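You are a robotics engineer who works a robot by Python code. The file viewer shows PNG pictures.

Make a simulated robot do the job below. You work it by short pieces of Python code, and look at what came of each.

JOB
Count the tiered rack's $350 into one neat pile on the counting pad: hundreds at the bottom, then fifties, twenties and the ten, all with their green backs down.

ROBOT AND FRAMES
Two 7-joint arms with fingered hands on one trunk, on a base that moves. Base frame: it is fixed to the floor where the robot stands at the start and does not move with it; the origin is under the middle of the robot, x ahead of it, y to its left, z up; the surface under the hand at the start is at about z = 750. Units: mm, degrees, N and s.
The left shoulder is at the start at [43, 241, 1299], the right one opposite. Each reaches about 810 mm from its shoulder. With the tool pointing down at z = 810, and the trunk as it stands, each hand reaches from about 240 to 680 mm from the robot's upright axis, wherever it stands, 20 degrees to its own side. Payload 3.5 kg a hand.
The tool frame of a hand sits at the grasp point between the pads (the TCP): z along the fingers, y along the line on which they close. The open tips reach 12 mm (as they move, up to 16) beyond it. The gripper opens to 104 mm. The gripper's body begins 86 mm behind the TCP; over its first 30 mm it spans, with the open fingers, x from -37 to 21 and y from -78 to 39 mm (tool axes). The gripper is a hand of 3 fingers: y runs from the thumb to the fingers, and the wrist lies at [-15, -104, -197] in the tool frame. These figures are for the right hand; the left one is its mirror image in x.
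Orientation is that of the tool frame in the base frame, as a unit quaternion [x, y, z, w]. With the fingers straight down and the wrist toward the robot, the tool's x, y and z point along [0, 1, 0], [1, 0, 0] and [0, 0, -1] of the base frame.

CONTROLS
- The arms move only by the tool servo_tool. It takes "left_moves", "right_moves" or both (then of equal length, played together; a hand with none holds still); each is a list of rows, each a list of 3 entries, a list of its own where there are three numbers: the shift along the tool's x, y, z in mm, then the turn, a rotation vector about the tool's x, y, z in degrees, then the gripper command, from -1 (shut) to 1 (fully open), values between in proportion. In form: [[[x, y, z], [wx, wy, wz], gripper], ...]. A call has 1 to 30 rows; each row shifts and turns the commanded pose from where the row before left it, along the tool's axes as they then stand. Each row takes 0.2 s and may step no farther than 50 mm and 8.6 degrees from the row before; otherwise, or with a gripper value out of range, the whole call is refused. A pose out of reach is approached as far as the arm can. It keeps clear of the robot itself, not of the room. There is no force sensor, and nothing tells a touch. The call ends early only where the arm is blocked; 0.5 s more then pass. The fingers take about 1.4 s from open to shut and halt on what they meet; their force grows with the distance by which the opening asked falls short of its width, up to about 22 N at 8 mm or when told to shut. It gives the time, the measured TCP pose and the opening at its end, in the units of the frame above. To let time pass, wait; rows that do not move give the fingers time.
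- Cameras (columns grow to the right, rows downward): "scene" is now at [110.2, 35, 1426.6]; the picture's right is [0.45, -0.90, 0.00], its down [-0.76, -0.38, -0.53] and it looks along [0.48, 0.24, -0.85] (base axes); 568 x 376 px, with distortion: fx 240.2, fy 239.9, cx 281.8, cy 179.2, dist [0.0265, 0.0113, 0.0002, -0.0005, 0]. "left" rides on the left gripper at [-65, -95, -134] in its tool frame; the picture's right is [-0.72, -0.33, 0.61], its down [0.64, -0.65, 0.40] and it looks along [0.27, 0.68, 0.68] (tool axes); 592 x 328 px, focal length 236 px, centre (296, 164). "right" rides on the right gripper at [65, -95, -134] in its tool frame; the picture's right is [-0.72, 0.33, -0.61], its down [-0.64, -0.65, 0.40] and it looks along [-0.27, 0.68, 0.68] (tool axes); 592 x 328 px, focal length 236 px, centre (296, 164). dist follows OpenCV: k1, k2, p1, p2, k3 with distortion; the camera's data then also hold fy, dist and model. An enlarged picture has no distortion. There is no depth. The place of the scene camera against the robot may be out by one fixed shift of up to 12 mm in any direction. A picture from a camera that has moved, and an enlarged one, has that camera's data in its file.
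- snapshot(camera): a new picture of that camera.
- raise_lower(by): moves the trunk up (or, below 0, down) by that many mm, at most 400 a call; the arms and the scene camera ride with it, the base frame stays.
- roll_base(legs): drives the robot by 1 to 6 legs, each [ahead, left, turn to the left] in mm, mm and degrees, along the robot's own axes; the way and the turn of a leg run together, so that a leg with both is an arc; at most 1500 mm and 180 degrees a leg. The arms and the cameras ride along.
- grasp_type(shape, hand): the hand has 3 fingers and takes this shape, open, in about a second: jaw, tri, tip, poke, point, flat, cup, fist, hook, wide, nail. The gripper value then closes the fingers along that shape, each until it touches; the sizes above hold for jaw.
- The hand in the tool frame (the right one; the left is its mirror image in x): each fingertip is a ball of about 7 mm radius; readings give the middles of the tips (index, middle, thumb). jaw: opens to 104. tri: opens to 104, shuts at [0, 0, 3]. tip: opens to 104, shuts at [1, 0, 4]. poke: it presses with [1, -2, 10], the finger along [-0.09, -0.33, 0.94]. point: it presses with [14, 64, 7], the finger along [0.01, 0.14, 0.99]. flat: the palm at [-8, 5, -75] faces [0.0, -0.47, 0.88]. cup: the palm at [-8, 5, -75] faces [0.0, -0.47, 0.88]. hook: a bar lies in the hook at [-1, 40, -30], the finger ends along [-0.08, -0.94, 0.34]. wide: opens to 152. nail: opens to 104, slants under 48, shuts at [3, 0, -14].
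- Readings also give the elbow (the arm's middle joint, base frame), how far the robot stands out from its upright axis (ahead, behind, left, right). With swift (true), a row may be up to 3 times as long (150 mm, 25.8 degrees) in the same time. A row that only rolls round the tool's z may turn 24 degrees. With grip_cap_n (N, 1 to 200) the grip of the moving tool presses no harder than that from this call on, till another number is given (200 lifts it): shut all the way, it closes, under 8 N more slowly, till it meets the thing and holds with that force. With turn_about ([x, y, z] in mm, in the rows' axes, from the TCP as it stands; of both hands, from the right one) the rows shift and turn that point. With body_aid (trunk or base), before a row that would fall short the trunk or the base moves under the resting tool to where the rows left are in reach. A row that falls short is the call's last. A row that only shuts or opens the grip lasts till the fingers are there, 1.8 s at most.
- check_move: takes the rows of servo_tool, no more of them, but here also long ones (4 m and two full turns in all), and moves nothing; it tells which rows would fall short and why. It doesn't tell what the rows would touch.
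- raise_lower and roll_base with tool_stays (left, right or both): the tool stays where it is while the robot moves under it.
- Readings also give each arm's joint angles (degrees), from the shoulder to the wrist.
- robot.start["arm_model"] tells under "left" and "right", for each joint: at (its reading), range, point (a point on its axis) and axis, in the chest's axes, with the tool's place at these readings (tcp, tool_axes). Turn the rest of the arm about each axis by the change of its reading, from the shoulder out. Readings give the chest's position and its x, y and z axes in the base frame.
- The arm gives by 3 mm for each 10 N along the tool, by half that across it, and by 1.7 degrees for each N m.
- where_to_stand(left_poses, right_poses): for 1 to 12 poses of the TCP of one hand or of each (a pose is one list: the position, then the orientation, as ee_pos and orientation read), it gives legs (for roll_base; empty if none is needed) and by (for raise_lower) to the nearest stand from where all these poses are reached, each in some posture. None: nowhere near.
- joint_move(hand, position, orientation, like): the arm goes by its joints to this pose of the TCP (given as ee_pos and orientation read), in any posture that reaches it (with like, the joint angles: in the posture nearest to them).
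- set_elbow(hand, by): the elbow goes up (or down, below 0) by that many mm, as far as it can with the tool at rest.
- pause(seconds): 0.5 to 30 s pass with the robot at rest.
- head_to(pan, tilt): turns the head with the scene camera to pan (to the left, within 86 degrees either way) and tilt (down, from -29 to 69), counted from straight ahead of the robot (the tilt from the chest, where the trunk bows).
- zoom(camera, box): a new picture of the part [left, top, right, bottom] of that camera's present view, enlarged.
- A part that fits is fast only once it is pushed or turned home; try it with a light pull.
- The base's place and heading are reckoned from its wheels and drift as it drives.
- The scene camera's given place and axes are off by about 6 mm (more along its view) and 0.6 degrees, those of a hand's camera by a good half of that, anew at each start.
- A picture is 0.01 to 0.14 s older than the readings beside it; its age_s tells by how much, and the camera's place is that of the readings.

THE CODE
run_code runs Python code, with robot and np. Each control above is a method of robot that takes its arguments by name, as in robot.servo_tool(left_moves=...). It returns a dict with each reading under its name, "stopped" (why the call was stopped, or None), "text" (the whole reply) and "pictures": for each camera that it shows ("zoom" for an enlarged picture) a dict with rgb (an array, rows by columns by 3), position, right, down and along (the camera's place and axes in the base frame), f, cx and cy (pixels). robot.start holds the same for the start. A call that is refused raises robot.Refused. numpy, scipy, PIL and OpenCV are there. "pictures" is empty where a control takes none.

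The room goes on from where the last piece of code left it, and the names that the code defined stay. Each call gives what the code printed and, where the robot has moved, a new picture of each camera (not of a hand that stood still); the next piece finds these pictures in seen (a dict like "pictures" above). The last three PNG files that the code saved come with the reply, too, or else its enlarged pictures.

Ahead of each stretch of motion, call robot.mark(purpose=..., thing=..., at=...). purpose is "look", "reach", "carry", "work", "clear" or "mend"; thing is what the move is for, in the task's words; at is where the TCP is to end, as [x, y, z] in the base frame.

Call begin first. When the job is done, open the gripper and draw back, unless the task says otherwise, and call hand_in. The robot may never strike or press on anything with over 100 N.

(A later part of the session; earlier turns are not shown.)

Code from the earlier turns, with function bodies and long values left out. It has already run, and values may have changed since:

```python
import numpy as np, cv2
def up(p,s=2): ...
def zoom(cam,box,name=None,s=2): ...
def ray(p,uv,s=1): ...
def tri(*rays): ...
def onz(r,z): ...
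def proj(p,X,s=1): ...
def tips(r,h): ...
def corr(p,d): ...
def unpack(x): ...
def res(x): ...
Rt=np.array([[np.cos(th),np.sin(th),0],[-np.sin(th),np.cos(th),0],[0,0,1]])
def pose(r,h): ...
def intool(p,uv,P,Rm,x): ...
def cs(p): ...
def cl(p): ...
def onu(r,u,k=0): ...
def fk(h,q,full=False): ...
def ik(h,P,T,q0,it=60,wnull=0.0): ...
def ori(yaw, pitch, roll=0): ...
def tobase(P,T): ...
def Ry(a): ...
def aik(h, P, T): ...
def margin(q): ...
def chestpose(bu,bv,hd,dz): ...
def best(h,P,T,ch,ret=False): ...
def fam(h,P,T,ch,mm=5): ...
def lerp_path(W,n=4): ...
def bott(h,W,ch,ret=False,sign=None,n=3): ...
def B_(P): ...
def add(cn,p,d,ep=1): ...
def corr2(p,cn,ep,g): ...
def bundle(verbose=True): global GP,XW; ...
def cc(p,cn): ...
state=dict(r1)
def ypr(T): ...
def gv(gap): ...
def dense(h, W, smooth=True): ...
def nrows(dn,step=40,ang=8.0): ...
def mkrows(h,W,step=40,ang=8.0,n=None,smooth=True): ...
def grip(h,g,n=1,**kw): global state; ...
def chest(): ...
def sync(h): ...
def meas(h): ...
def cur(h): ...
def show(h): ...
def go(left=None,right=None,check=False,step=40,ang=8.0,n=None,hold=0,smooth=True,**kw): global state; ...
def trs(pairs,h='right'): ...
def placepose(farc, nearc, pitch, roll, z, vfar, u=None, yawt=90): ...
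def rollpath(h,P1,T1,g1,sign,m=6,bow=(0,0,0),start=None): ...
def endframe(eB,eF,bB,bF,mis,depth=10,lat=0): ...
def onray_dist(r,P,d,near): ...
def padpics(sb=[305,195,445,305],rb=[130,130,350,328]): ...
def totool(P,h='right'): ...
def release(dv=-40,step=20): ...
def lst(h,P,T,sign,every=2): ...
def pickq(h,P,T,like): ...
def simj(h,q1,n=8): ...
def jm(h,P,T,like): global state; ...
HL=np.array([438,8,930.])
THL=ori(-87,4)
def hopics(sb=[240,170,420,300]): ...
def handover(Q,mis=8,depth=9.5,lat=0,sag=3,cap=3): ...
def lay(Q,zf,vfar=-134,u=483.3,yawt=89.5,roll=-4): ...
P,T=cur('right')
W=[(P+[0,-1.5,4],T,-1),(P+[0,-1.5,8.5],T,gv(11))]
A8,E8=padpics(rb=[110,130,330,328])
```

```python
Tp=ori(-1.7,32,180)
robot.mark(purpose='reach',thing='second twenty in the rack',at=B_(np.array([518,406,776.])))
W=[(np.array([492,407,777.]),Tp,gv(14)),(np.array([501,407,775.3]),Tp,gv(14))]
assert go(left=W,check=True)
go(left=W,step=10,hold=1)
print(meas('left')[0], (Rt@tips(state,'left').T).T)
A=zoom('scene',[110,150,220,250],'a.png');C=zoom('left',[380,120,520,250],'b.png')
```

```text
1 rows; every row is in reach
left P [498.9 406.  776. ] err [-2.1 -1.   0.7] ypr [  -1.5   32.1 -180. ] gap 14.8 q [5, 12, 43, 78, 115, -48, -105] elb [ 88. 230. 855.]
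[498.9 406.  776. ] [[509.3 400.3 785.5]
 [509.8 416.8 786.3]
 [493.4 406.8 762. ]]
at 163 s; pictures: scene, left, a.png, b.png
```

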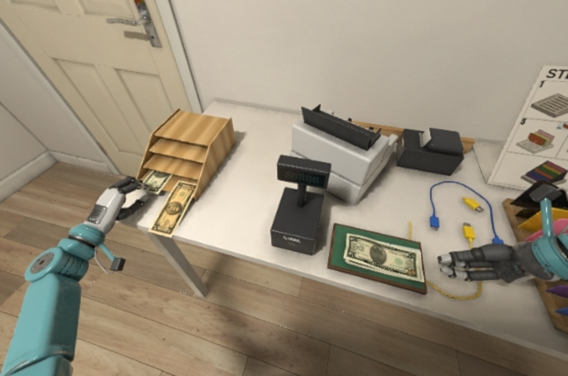

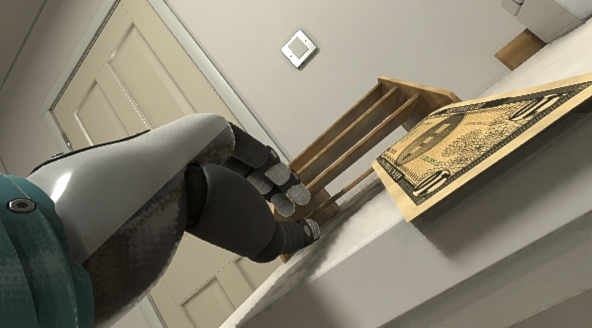

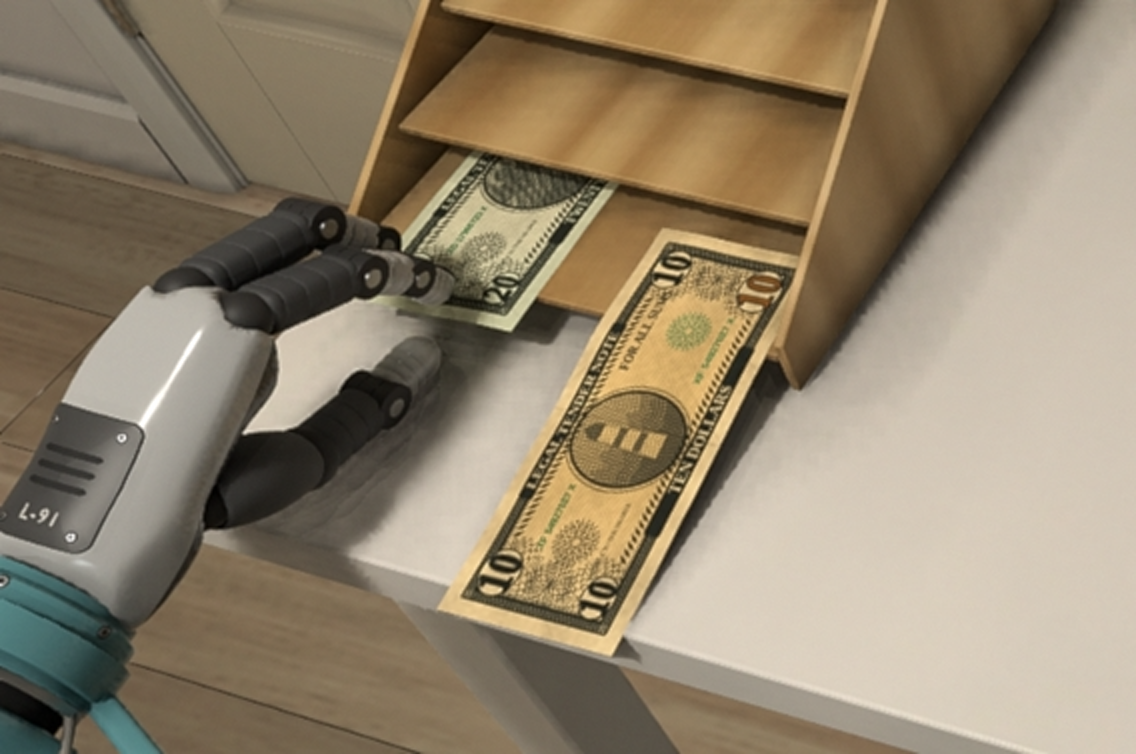

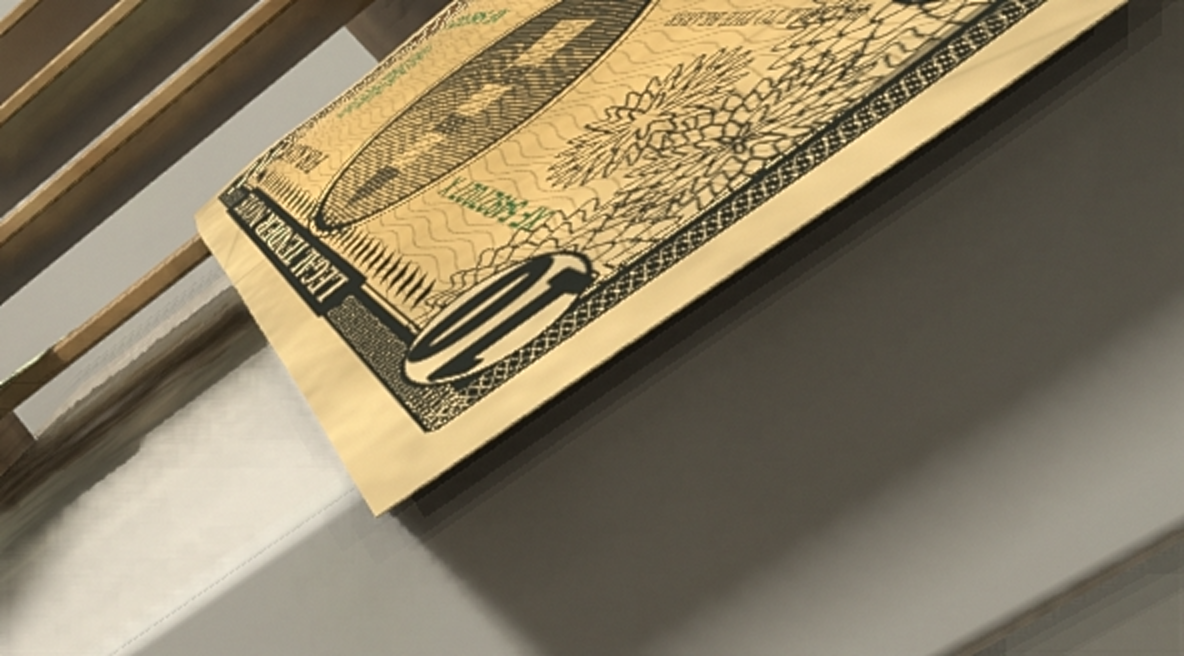

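```python
C=zoom('left',[270,170,370,250],'b.png')
print([ (j['range']) for j in robot.start['arm_model']['left']['joints']] if 'joints' in robot.start['arm_model']['left'] else robot.start['arm_model']['left'])
for P_ in [(508.5,373,770),(508.5,406,770),(508.5,406,769.2),(524.5,373,770)]:
    print(P_, proj(cc(C,'left'),B_(np.array(P_,float))))
```

```text
{'at': [-27.64, 34.04, 50.26, 143.73, 57.89, -89.38, 4.27], 'range': [[-66.0, 170.0], [-23.0, 147.0], [-147.0, 147.0], [2.0, 144.0], [-164.0, 164.0], [-115.0, 115.0], [-172.0, 172.0]], 'point': [[20.0, 173.5, 0.0], [20.0, 240.5, 0.0], [-14.8, 291.2, -66.4], [-73.9, 427.7, -219.0], [5.3, 445.3, -172.3], [149.7, 431.2, -50.8], [185.6, 431.2, -92.5]], 'axis': [[0.0, -1.0, 0.0], [0.8859, 0.0, -0.464], [0.3845, -0.5598, 0.7341], [0.5151, -0.5298, -0.6738], [-0.7631, 0.0744, -0.6419], [-0.0567, -0.9972, -0.0482], [-0.652, 0.0004, 0.7582]], 'slides': [False, False, False, False, False, False, False], 'tcp': [266.6, 416.0, -240.9], 'tool_axes': [[0.0002, 1.0, -0.0003], [0.9979, -0.0002, 0.0644], [0.0644, -0.0004, -0.9979]]}
(508.5, 373, 770) [[373.9  86. ]]
(508.5, 406, 770) [[237.8 193.5]]
(508.5, 406, 769.2) [[240.4 197. ]]
(524.5, 373, 770) [[386.5  77.7]]
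at 163 s; pictures: b.png
```

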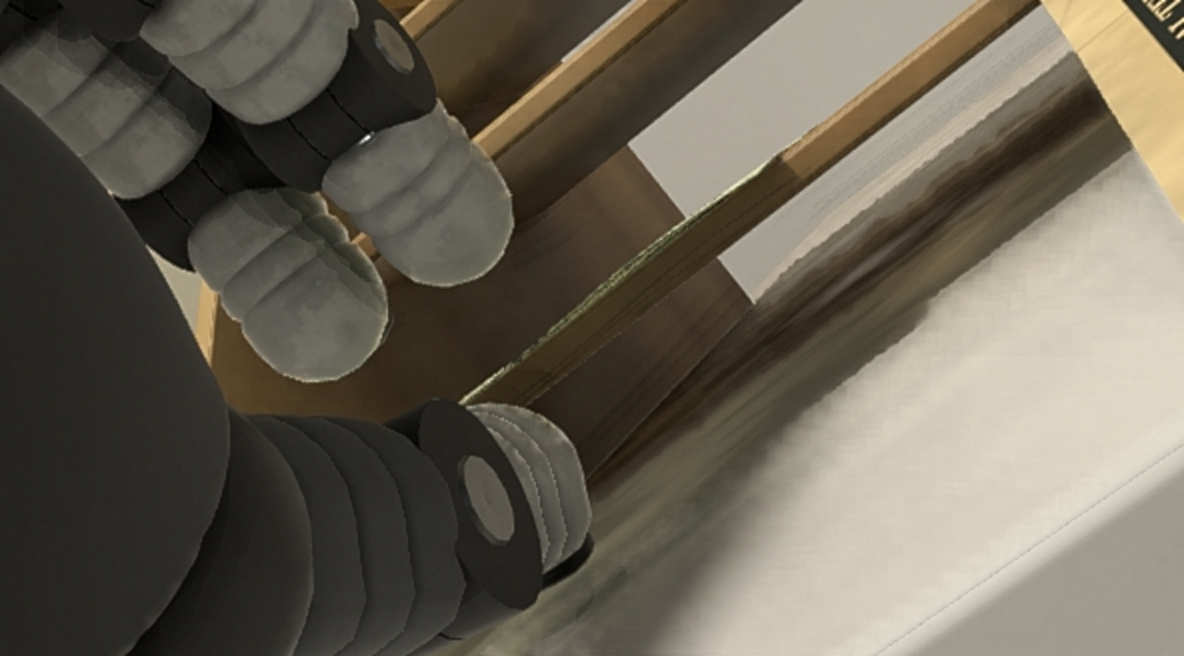

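```python
W=[(np.array([507,406.7,774.3]),Tp,gv(14)),(np.array([518.5,406.4,774.3]),Tp,gv(14))]
go(left=W,step=7,hold=1)
print(meas('left')[0], (Rt@tips(state,'left').T).T)
A=zoom('scene',[110,150,220,250],'a.png');C=zoom('left',[270,170,370,250],'b.png')
```

```text
left P [518.  406.2 774.2] err [-0.5 -0.2 -0.1] ypr [  -1.5   32.1 -180. ] gap 14.8 q [8, 12, 42, 75, 115, -47, -105] elb [105. 233. 855.]
[518.  406.2 774.2] [[528.3 400.4 783.7]
 [528.9 416.9 784.5]
 [512.4 406.9 760.2]]
at 164 s; pictures: scene, left, a.png, b.png
```

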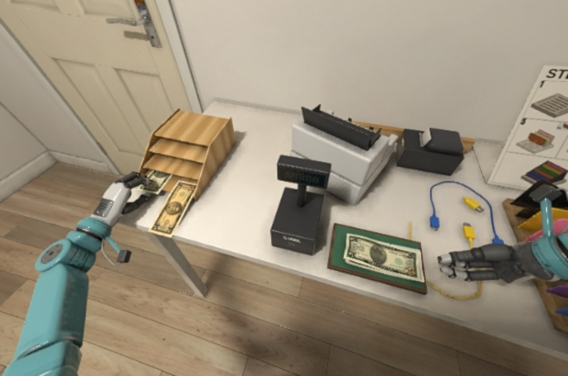

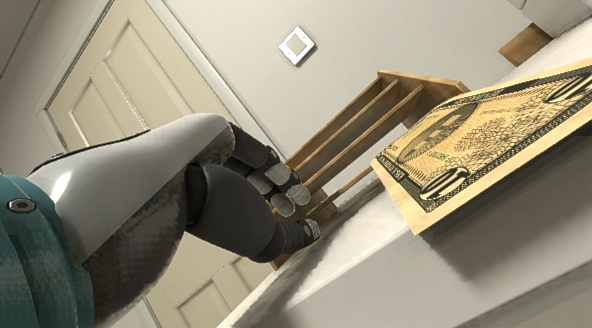

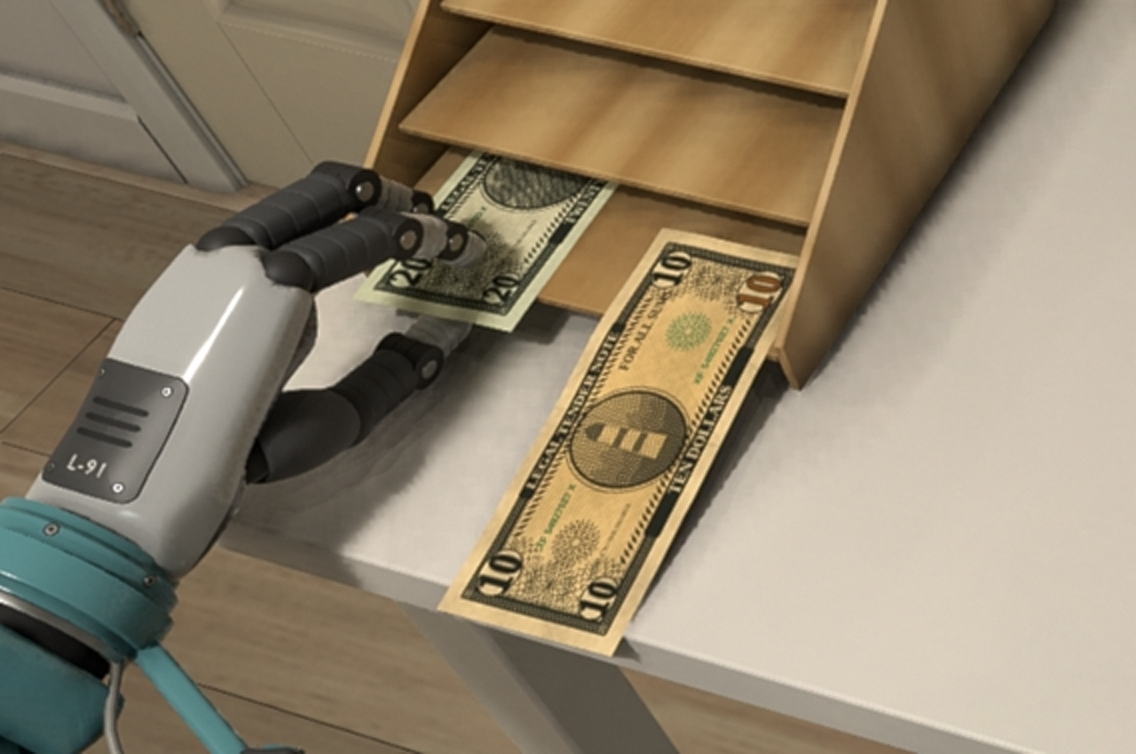

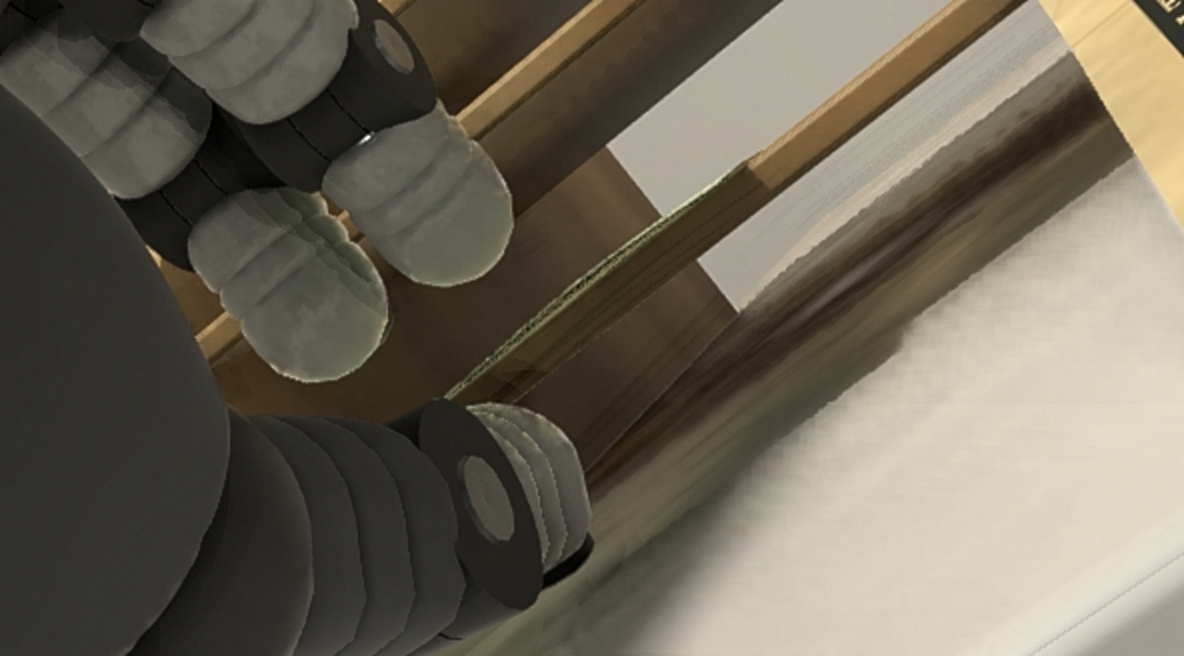

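```python
Tq=ori(-1.5,27,180)
go(left=[(np.array([517.8,406.4,781.5]),Tq,gv(10))],step=4,ang=2.6)
grip('left',-1,3,grip_cap_n=2)
A=zoom('scene',[110,150,220,250],'a.png');C=zoom('left',[250,150,390,260],'b.png')
```

```text
left P [516.  407.1 782.1] err [-1.8  0.7  0.6] ypr [  -0.9   27.2 -180. ] gap 13.1 q [10, 11, 45, 72, 118, -52, -111] elb [112. 226. 855.]
left P [516.2 407.2 782.2] err [-1.6  0.8  0.7] ypr [  -1.    27.2 -179.9] gap 0.3 q [10, 11, 45, 72, 118, -52, -111] elb [112. 226. 855.]
[[-5.7, 5.2, 4.6], [11.7, 3.6, 5.2], [0.1, -6.5, 4.4]] None
at 166 s; pictures: scene, left, a.png, b.png
```

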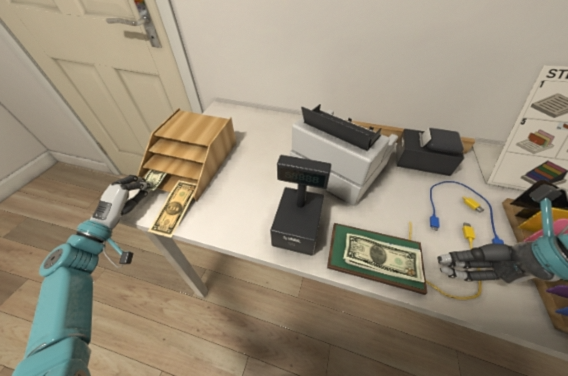

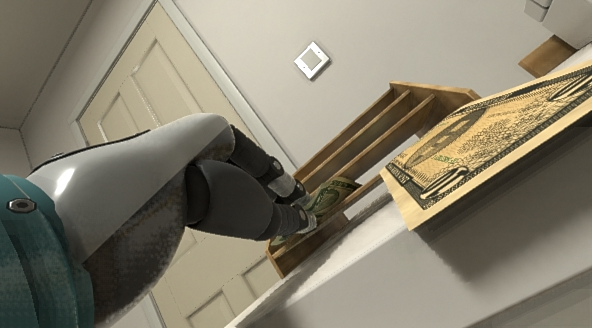

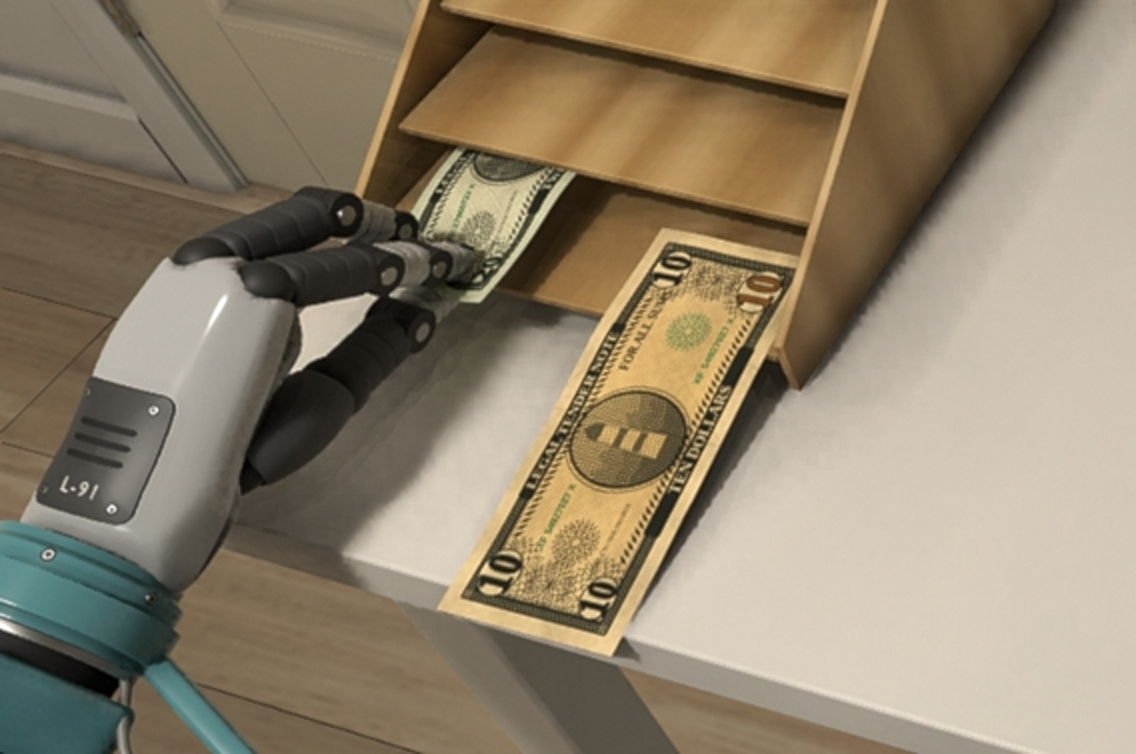

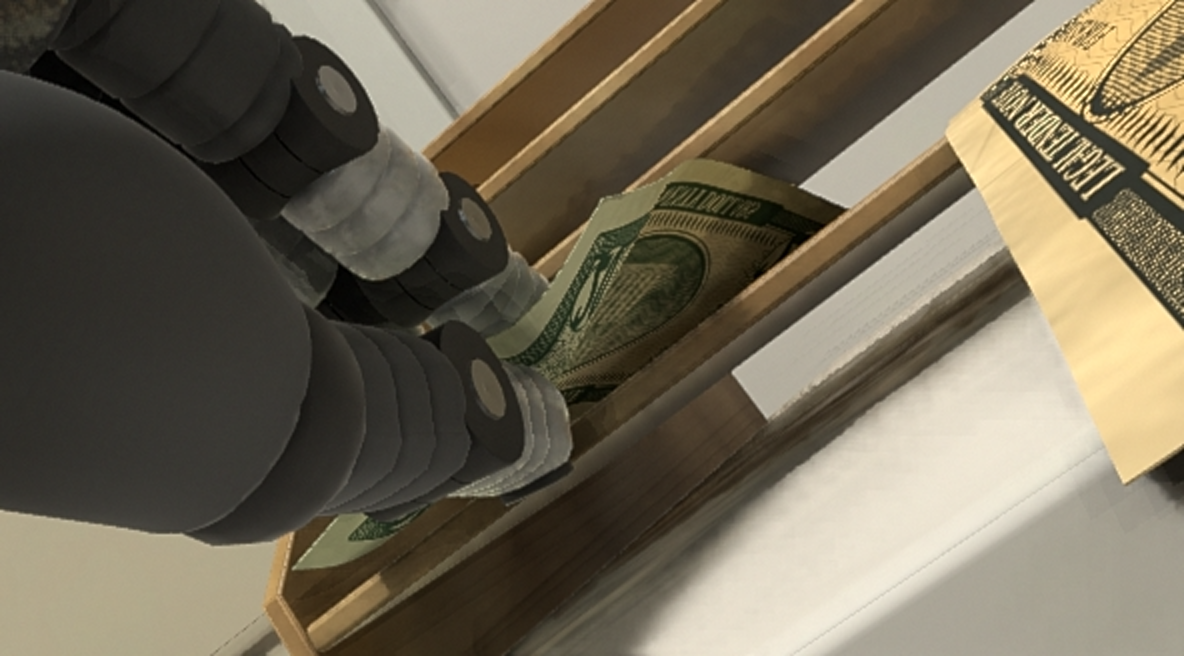

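```python
print(HL,ypr(THL))
Th=ori(-88,27,180);Ph=np.array([438,10,925.])
W1=[(np.array([470,406,783.]),Tq,-1),(np.array([415,404,786.]),Tq,-1),(np.array([395,398,815.]),Tq,-1)]
W2=[(np.array([390,365,870.]),ori(-14,27,180),-1),(np.array([400,230,915.]),ori(-48,27,180),-1),(np.array([425,90,925.]),ori(-76,27,180),-1),(Ph,Th,-1)]
print(go(left=W1+W2,check=True))
```

```text
[438.   8. 930.] [-87.   4.   0.]
16 rows; every row is in reach
True
at 166 s; pictures: scene
```

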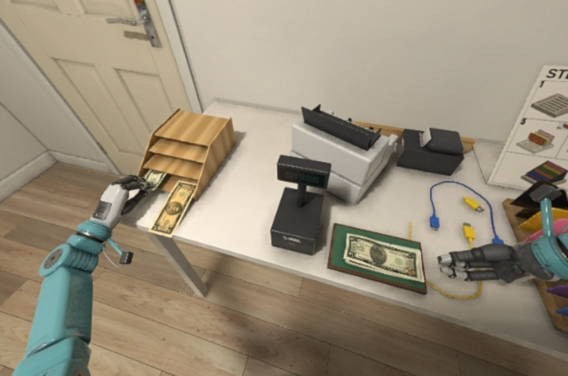

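```python
robot.mark(purpose='carry',thing='second twenty',at=B_(Ph))
W1=[(np.array([470,406,783.]),Tq,-1),(np.array([415,404,786.]),Tq,-1),(np.array([392,398,818.]),Tq,-1)]
go(left=W1,step=16,grip_cap_n=3.5)
A=zoom('scene',[70,140,230,280],'a.png');C=zoom('left',[220,90,460,290],'b.png')
```

```text
left P [391.9 398.3 819.7] err [-0.1  0.3  1.7] ypr [  -0.9   27.4 -180. ] gap 0.3 q [-11, 5, 52, 96, 124, -53, -102] elb [ -0. 198. 861.]
at 168 s; pictures: scene, left, a.png, b.png
```

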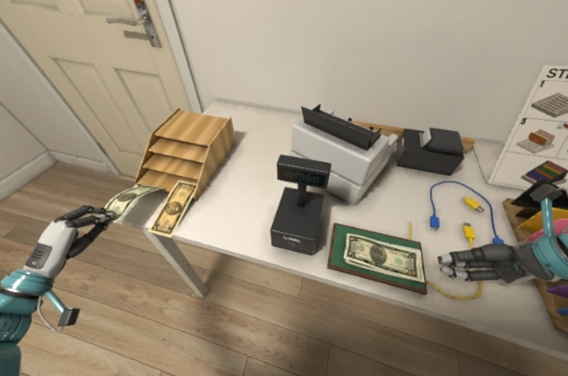

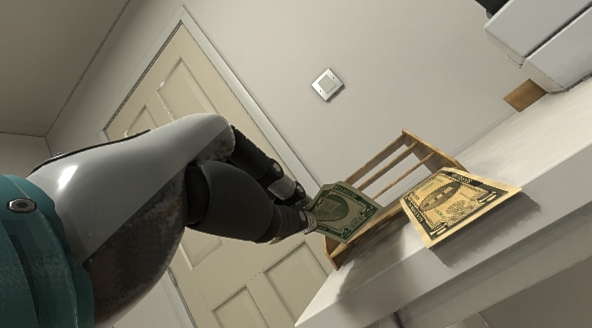

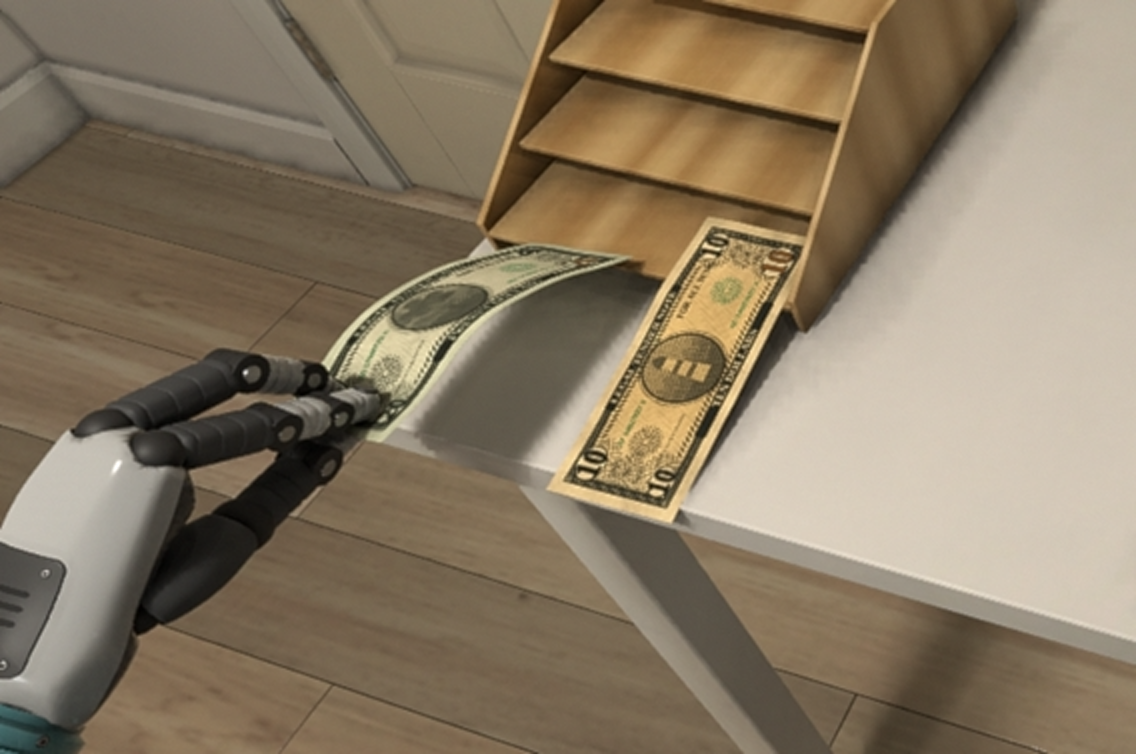

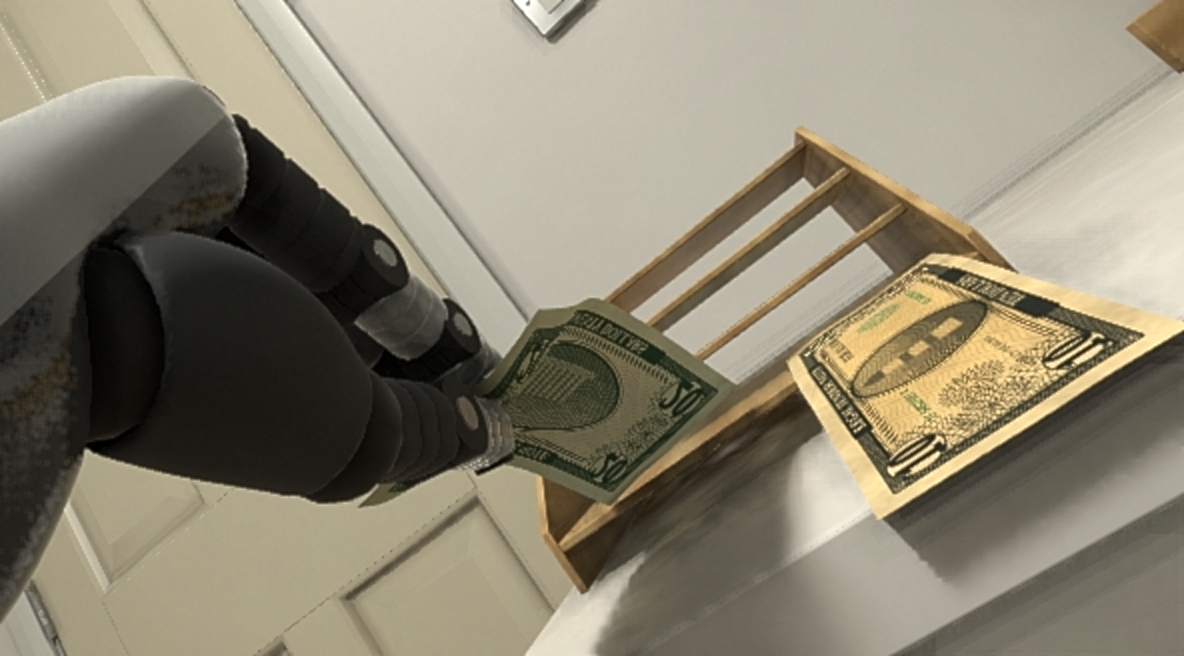

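```python
Q=trs([('fR',(A,'scene',(629,258)),(C,'left',(737,385))),('fL',(A,'scene',(500,249)),(C,'left',(612,503))),('nR',(A,'scene',(380,441)),(C,'left',(538,311)))],'left')
Qt=trs([('tenFL',(A,'scene',(549,489)),(C,'left',(880,519))),('tenBL',(A,'scene',(708,217)),(C,'left',(788,362)))],'left')
```

```text
fR tool [-35.   26.4 135.4] [0.8 0.8] tab [523.7 361.2 780.9]
fL tool [ 29.2  17.8 127.5] [5.9 5.9] tab [513.7 425.5 776.9]
nR tool [-29.2  -0.8  -9. ] [0.1 0.1] tab [383.1 369.2 823.1]
tenFL tool [-53.6 -53.   49.9] [0.8 0.8] tab [411.  344.4 749.7]
tenBL tool [-52.1  39.  174.6] [0.3 0.3] tab [564.  343.4 774.1]
at 168 s; pictures: none, as the robot has not moved
```

```python
Th=ori(-88,12,180);Ph=np.array([438,10,935.])
WL=[(np.array([385,375,875.]),ori(-12,23,180),-1),(np.array([388,235,925.]),ori(-54,17,180),-1),(np.array([412,95,935.]),ori(-80,13,180),-1),(Ph,Th,-1)]
WR=[(np.array([470,-310,850.]),ori(90,20,-2),gv(20)),(np.array([440,-205,910.]),ori(87,-6,3),gv(38))]
assert go(left=WL,right=WR,check=True,step=34,ang=6.5)
robot.mark(purpose='carry',thing='second twenty',at=B_(Ph))
go(left=WL,right=WR,step=34,ang=6.5,hold=1,grip_cap_n=3.5)
A5,C5,E5=hopics()
```

```text
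16 rows; every row is in reach
left P [439.1   6.7 935.5] err [ 1.1 -3.3  0.5] ypr [-87.8  12.2 179.8] gap 0.3 q [19, 12, 0, 90, 126, -85, -83] elb [166. 213. 862.]
right P [ 439.1 -205.7  911.7] err [-0.9 -0.7  1.7] ypr [87.  -6.1  2.6] gap 35.9 q [78, 66, -94, 113, -46, 37, -76] elb [ 229. -593. 1091.]
at 172 s; pictures: scene, right, left, a.png, b.png, c.png
```

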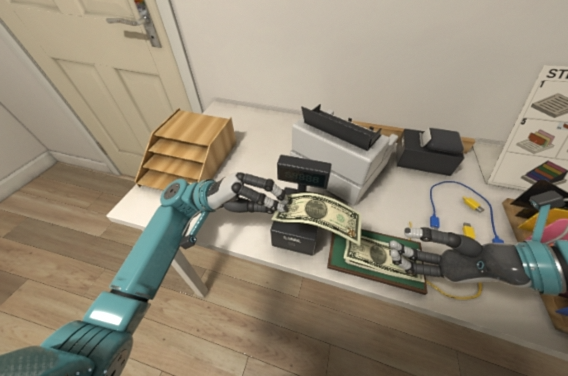

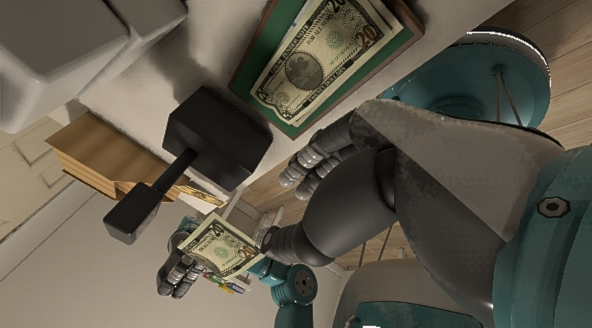

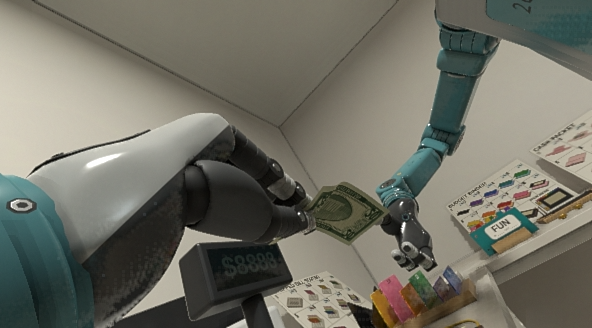

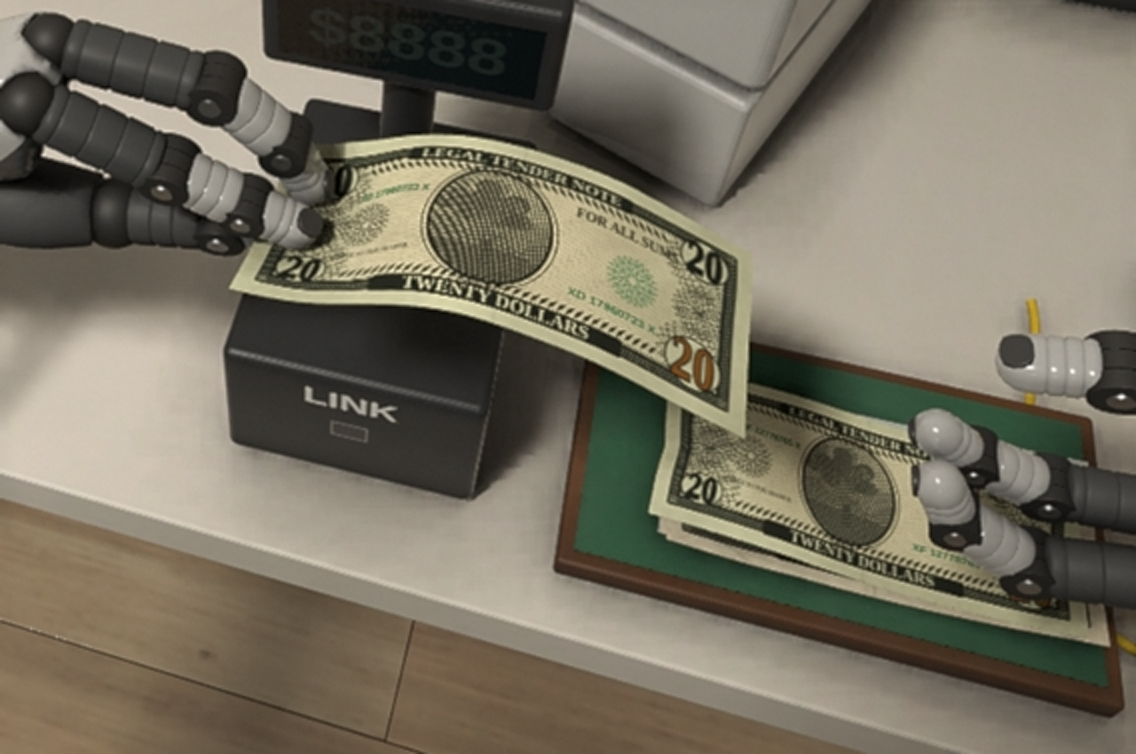

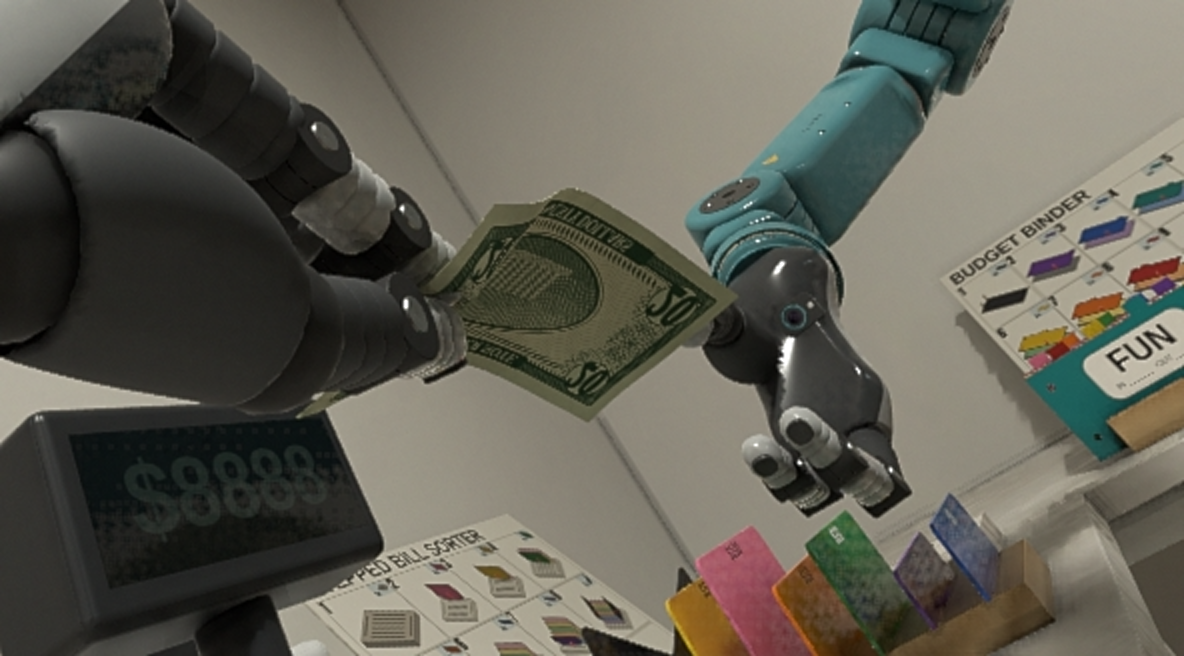

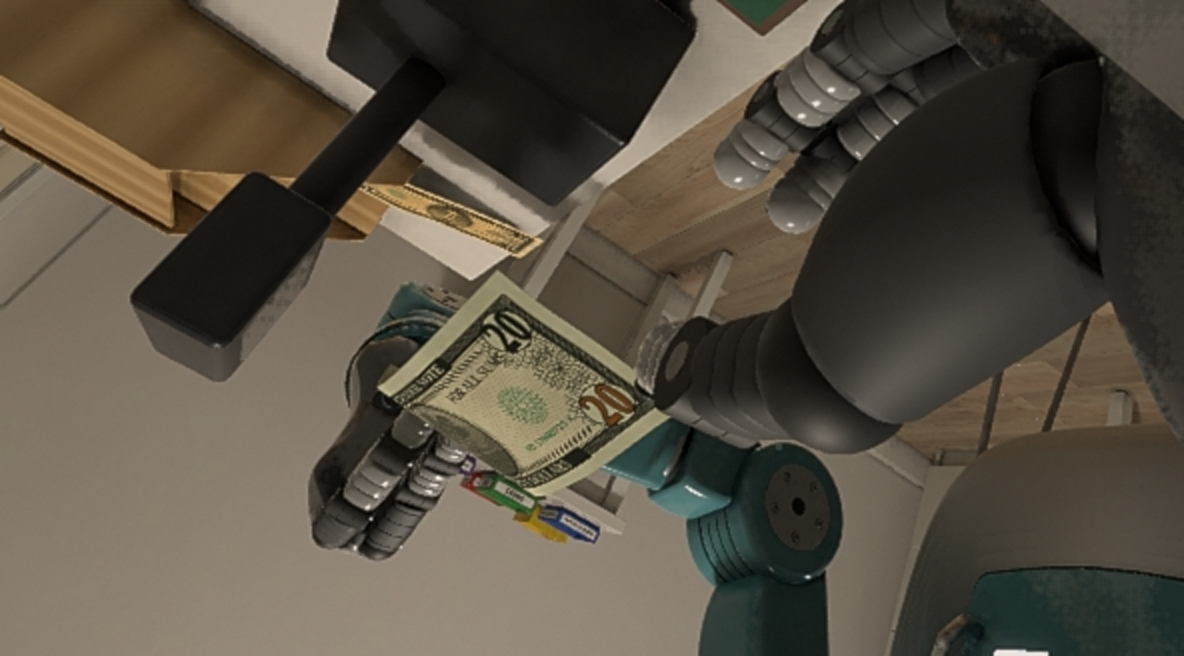

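```python
Q=trs([('fB',(A5,'scene',(751,253)),(E5,'right',(498,270)),(C5,'left',(588,421))),('fF',(A5,'scene',(744,435)),(C5,'left',(738,295))),('nF',(A5,'scene',(230,289)),(C5,'left',(495,204))),('seal',(A5,'scene',(632,281)),(E5,'right',(523,406))),('o20',(A5,'scene',(692,364)),(E5,'right',(608,406))),('b20',(A5,'scene',(705,263)),(E5,'right',(505,331)))])
```

```text
fB tool [29.1 -1.5 74. ] [0.5 1.  1.3] tab [ 472.1 -133.8  919.7]
fF tool [-36.9  -4.6  71.5] [0.7 0.7] tab [ 406.2 -133.5  925.5]
nF tool [-41.2   1.3 220.4] [1. 1.] tab [409.4  15.2 935.5]
seal tool [ -5.8 -14.  110.2] [0.1 0.1] tab [439.5 -97.5 937.4]
o20 tool [-22.4  -7.8  88.7] [0.3 0.3] tab [ 421.7 -117.3  929.8]
b20 tool [15.3 -6.7 88.7] [0.4 0.4] tab [ 459.2 -119.   927. ]
at 172 s; pictures: none, as the robot has not moved
```

```python
d=np.array([0.02,0.935,0.355])*40
Q['nB']=Q['fB']+d;Q['nF']=Q['fF']+d
handover(Q,mis=14,lat=-1,sag=2)
A6,C6,E6=hopics()
```

```text
[ 438.1 -128.8  922. ] [89.1 -6.8  5. ]
2 rows; every row is in reach
right P [ 437.7 -127.8  922.7] err [-0.4  1.   0.7] ypr [88.8 -6.7  4.6] gap 26.2 q [84, 55, -99, 114, -51, 30, -63] elb [ 285. -558. 1089.]
right P [ 437.8 -128.1  922.6] err [-0.3  0.7  0.6] ypr [88.8 -6.7  4.6] gap 0.0 q [84, 55, -99, 114, -51, 30, -63] elb [ 280. -560. 1090.]
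[[7.6, 3.3, 4.4], [-11.2, 1.7, 5.0], [0.3, -7.9, 4.5]] None
at 176 s; pictures: scene, right, a.png, b.png, c.png
```

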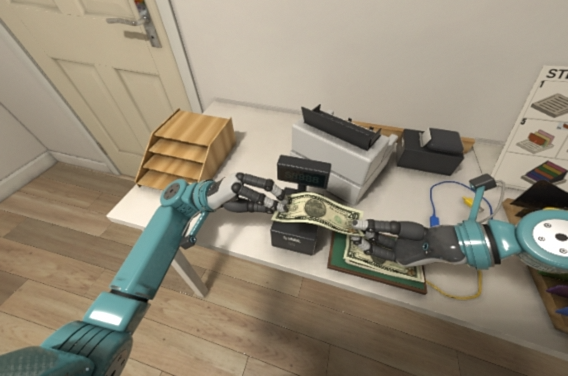

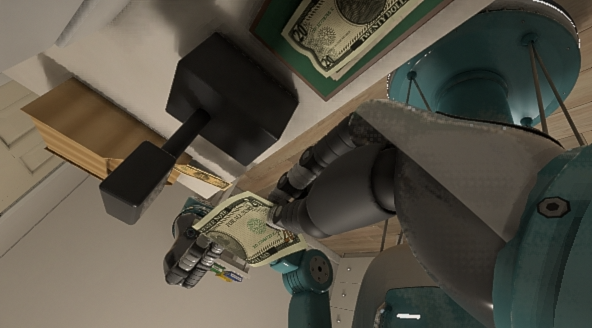

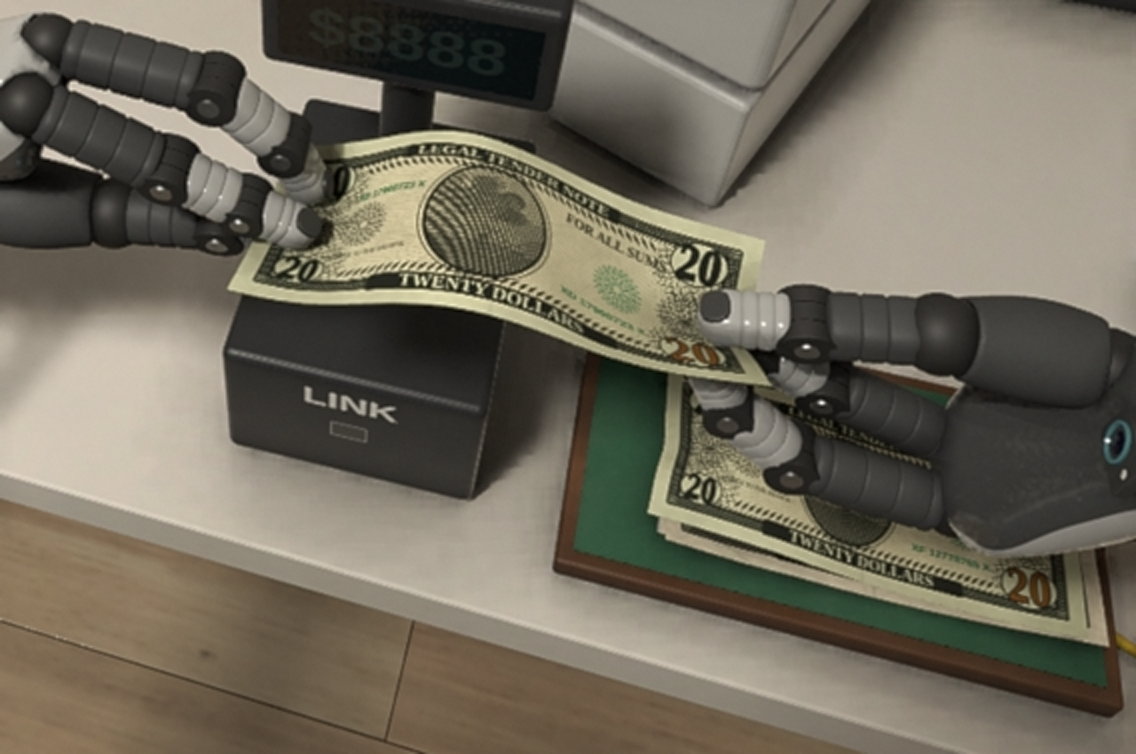

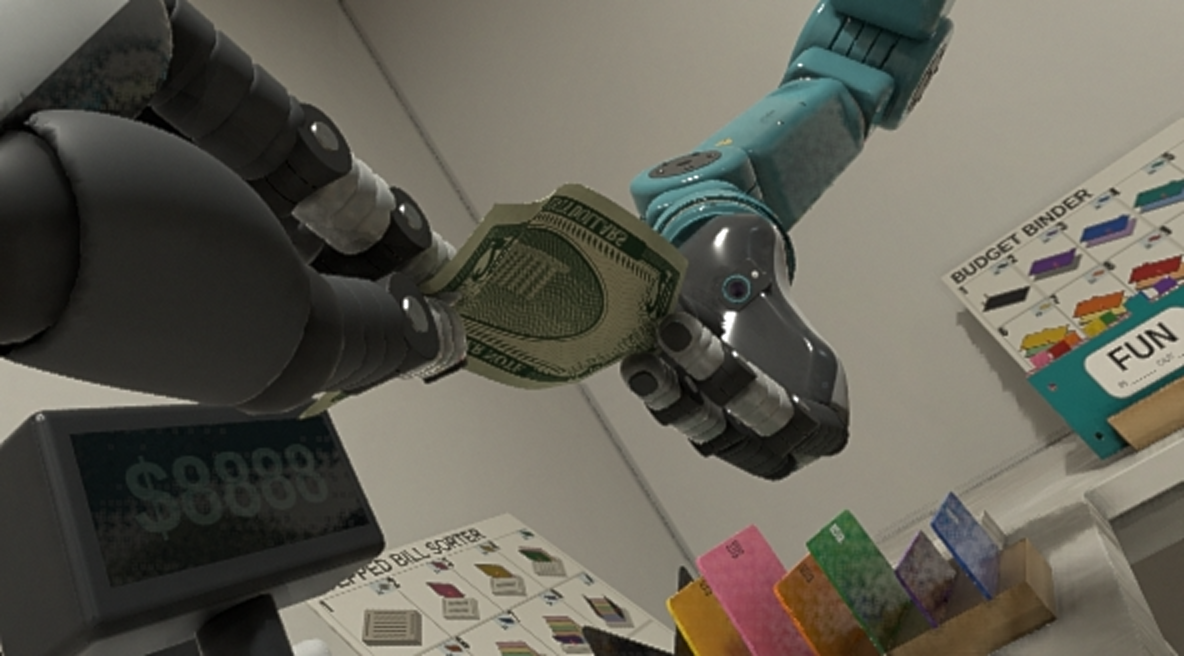

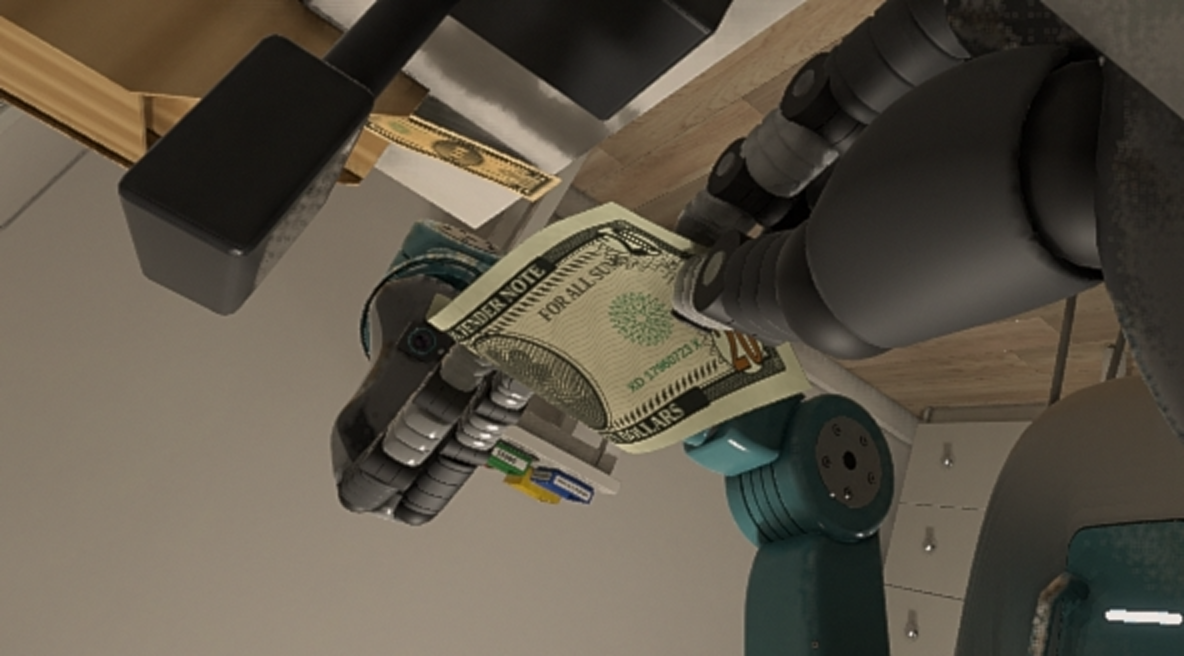

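```python
Tt=ori(0,32,180)
PL,TL=cur('left');PR,TR=cur('right')
WL=[(PL+[-2,50,0],TL,gv(24)),(np.array([405,150,920.]),ori(-66,17,180),gv(27)),(np.array([372,280,835.]),ori(-18,28,180),gv(30)),(np.array([378,308,756.]),Tt,gv(30))]
WR=[(np.array([446,-160,918.]),ori(88,-2,3),-1),(np.array([464,-205,900.]),ori(88,4,0),-1),(np.array([482,-268,842.]),ori(88,17,-4),-1)]
assert go(left=WL,right=WR,check=True,step=30,ang=7)
robot.mark(purpose='carry',thing='second twenty',at=B_(np.array([484,-283,797.])))
grip('left',gv(22),1)
go(left=WL[:1],step=25)
go(left=WL[1:],right=WR,step=32,ang=7,hold=1)
A7,E7=padpics()
```

```text
15 rows; every row is in reach
left P [439.2   6.8 935.4] err [ 1.2 -3.2  0.4] ypr [-87.6  12.3 179.9] gap 20.9 q [19, 12, 0, 90, 126, -85, -83] elb [166. 213. 862.]
[[-6.3, 17.7, 3.6], [10.6, 17.5, 3.3], [0.1, -19.4, 2.9]] None
left P [439.3  60.5 935.3] err [3.3 0.5 0.3] ypr [-87.8  12.3 179.8] gap 23.2 q [19, 18, 4, 87, 132, -89, -82] elb [163. 242. 866.]
left P [376.8 306.5 756.9] err [-1.2 -1.5  0.9] ypr [   0.1   32.1 -179.9] gap 28.0 q [-21, -3, 37, 101, 132, -44, -119] elb [-42. 152. 877.]
right P [ 481.9 -267.3  843.5] err [-0.1  0.7  1.5] ypr [87.6 16.7 -4.5] gap 0.0 q [91, 62, -108, 105, -67, 41, -66] elb [ 254. -584. 1112.]
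at 181 s; pictures: scene, right, left, a.png, b.png
```

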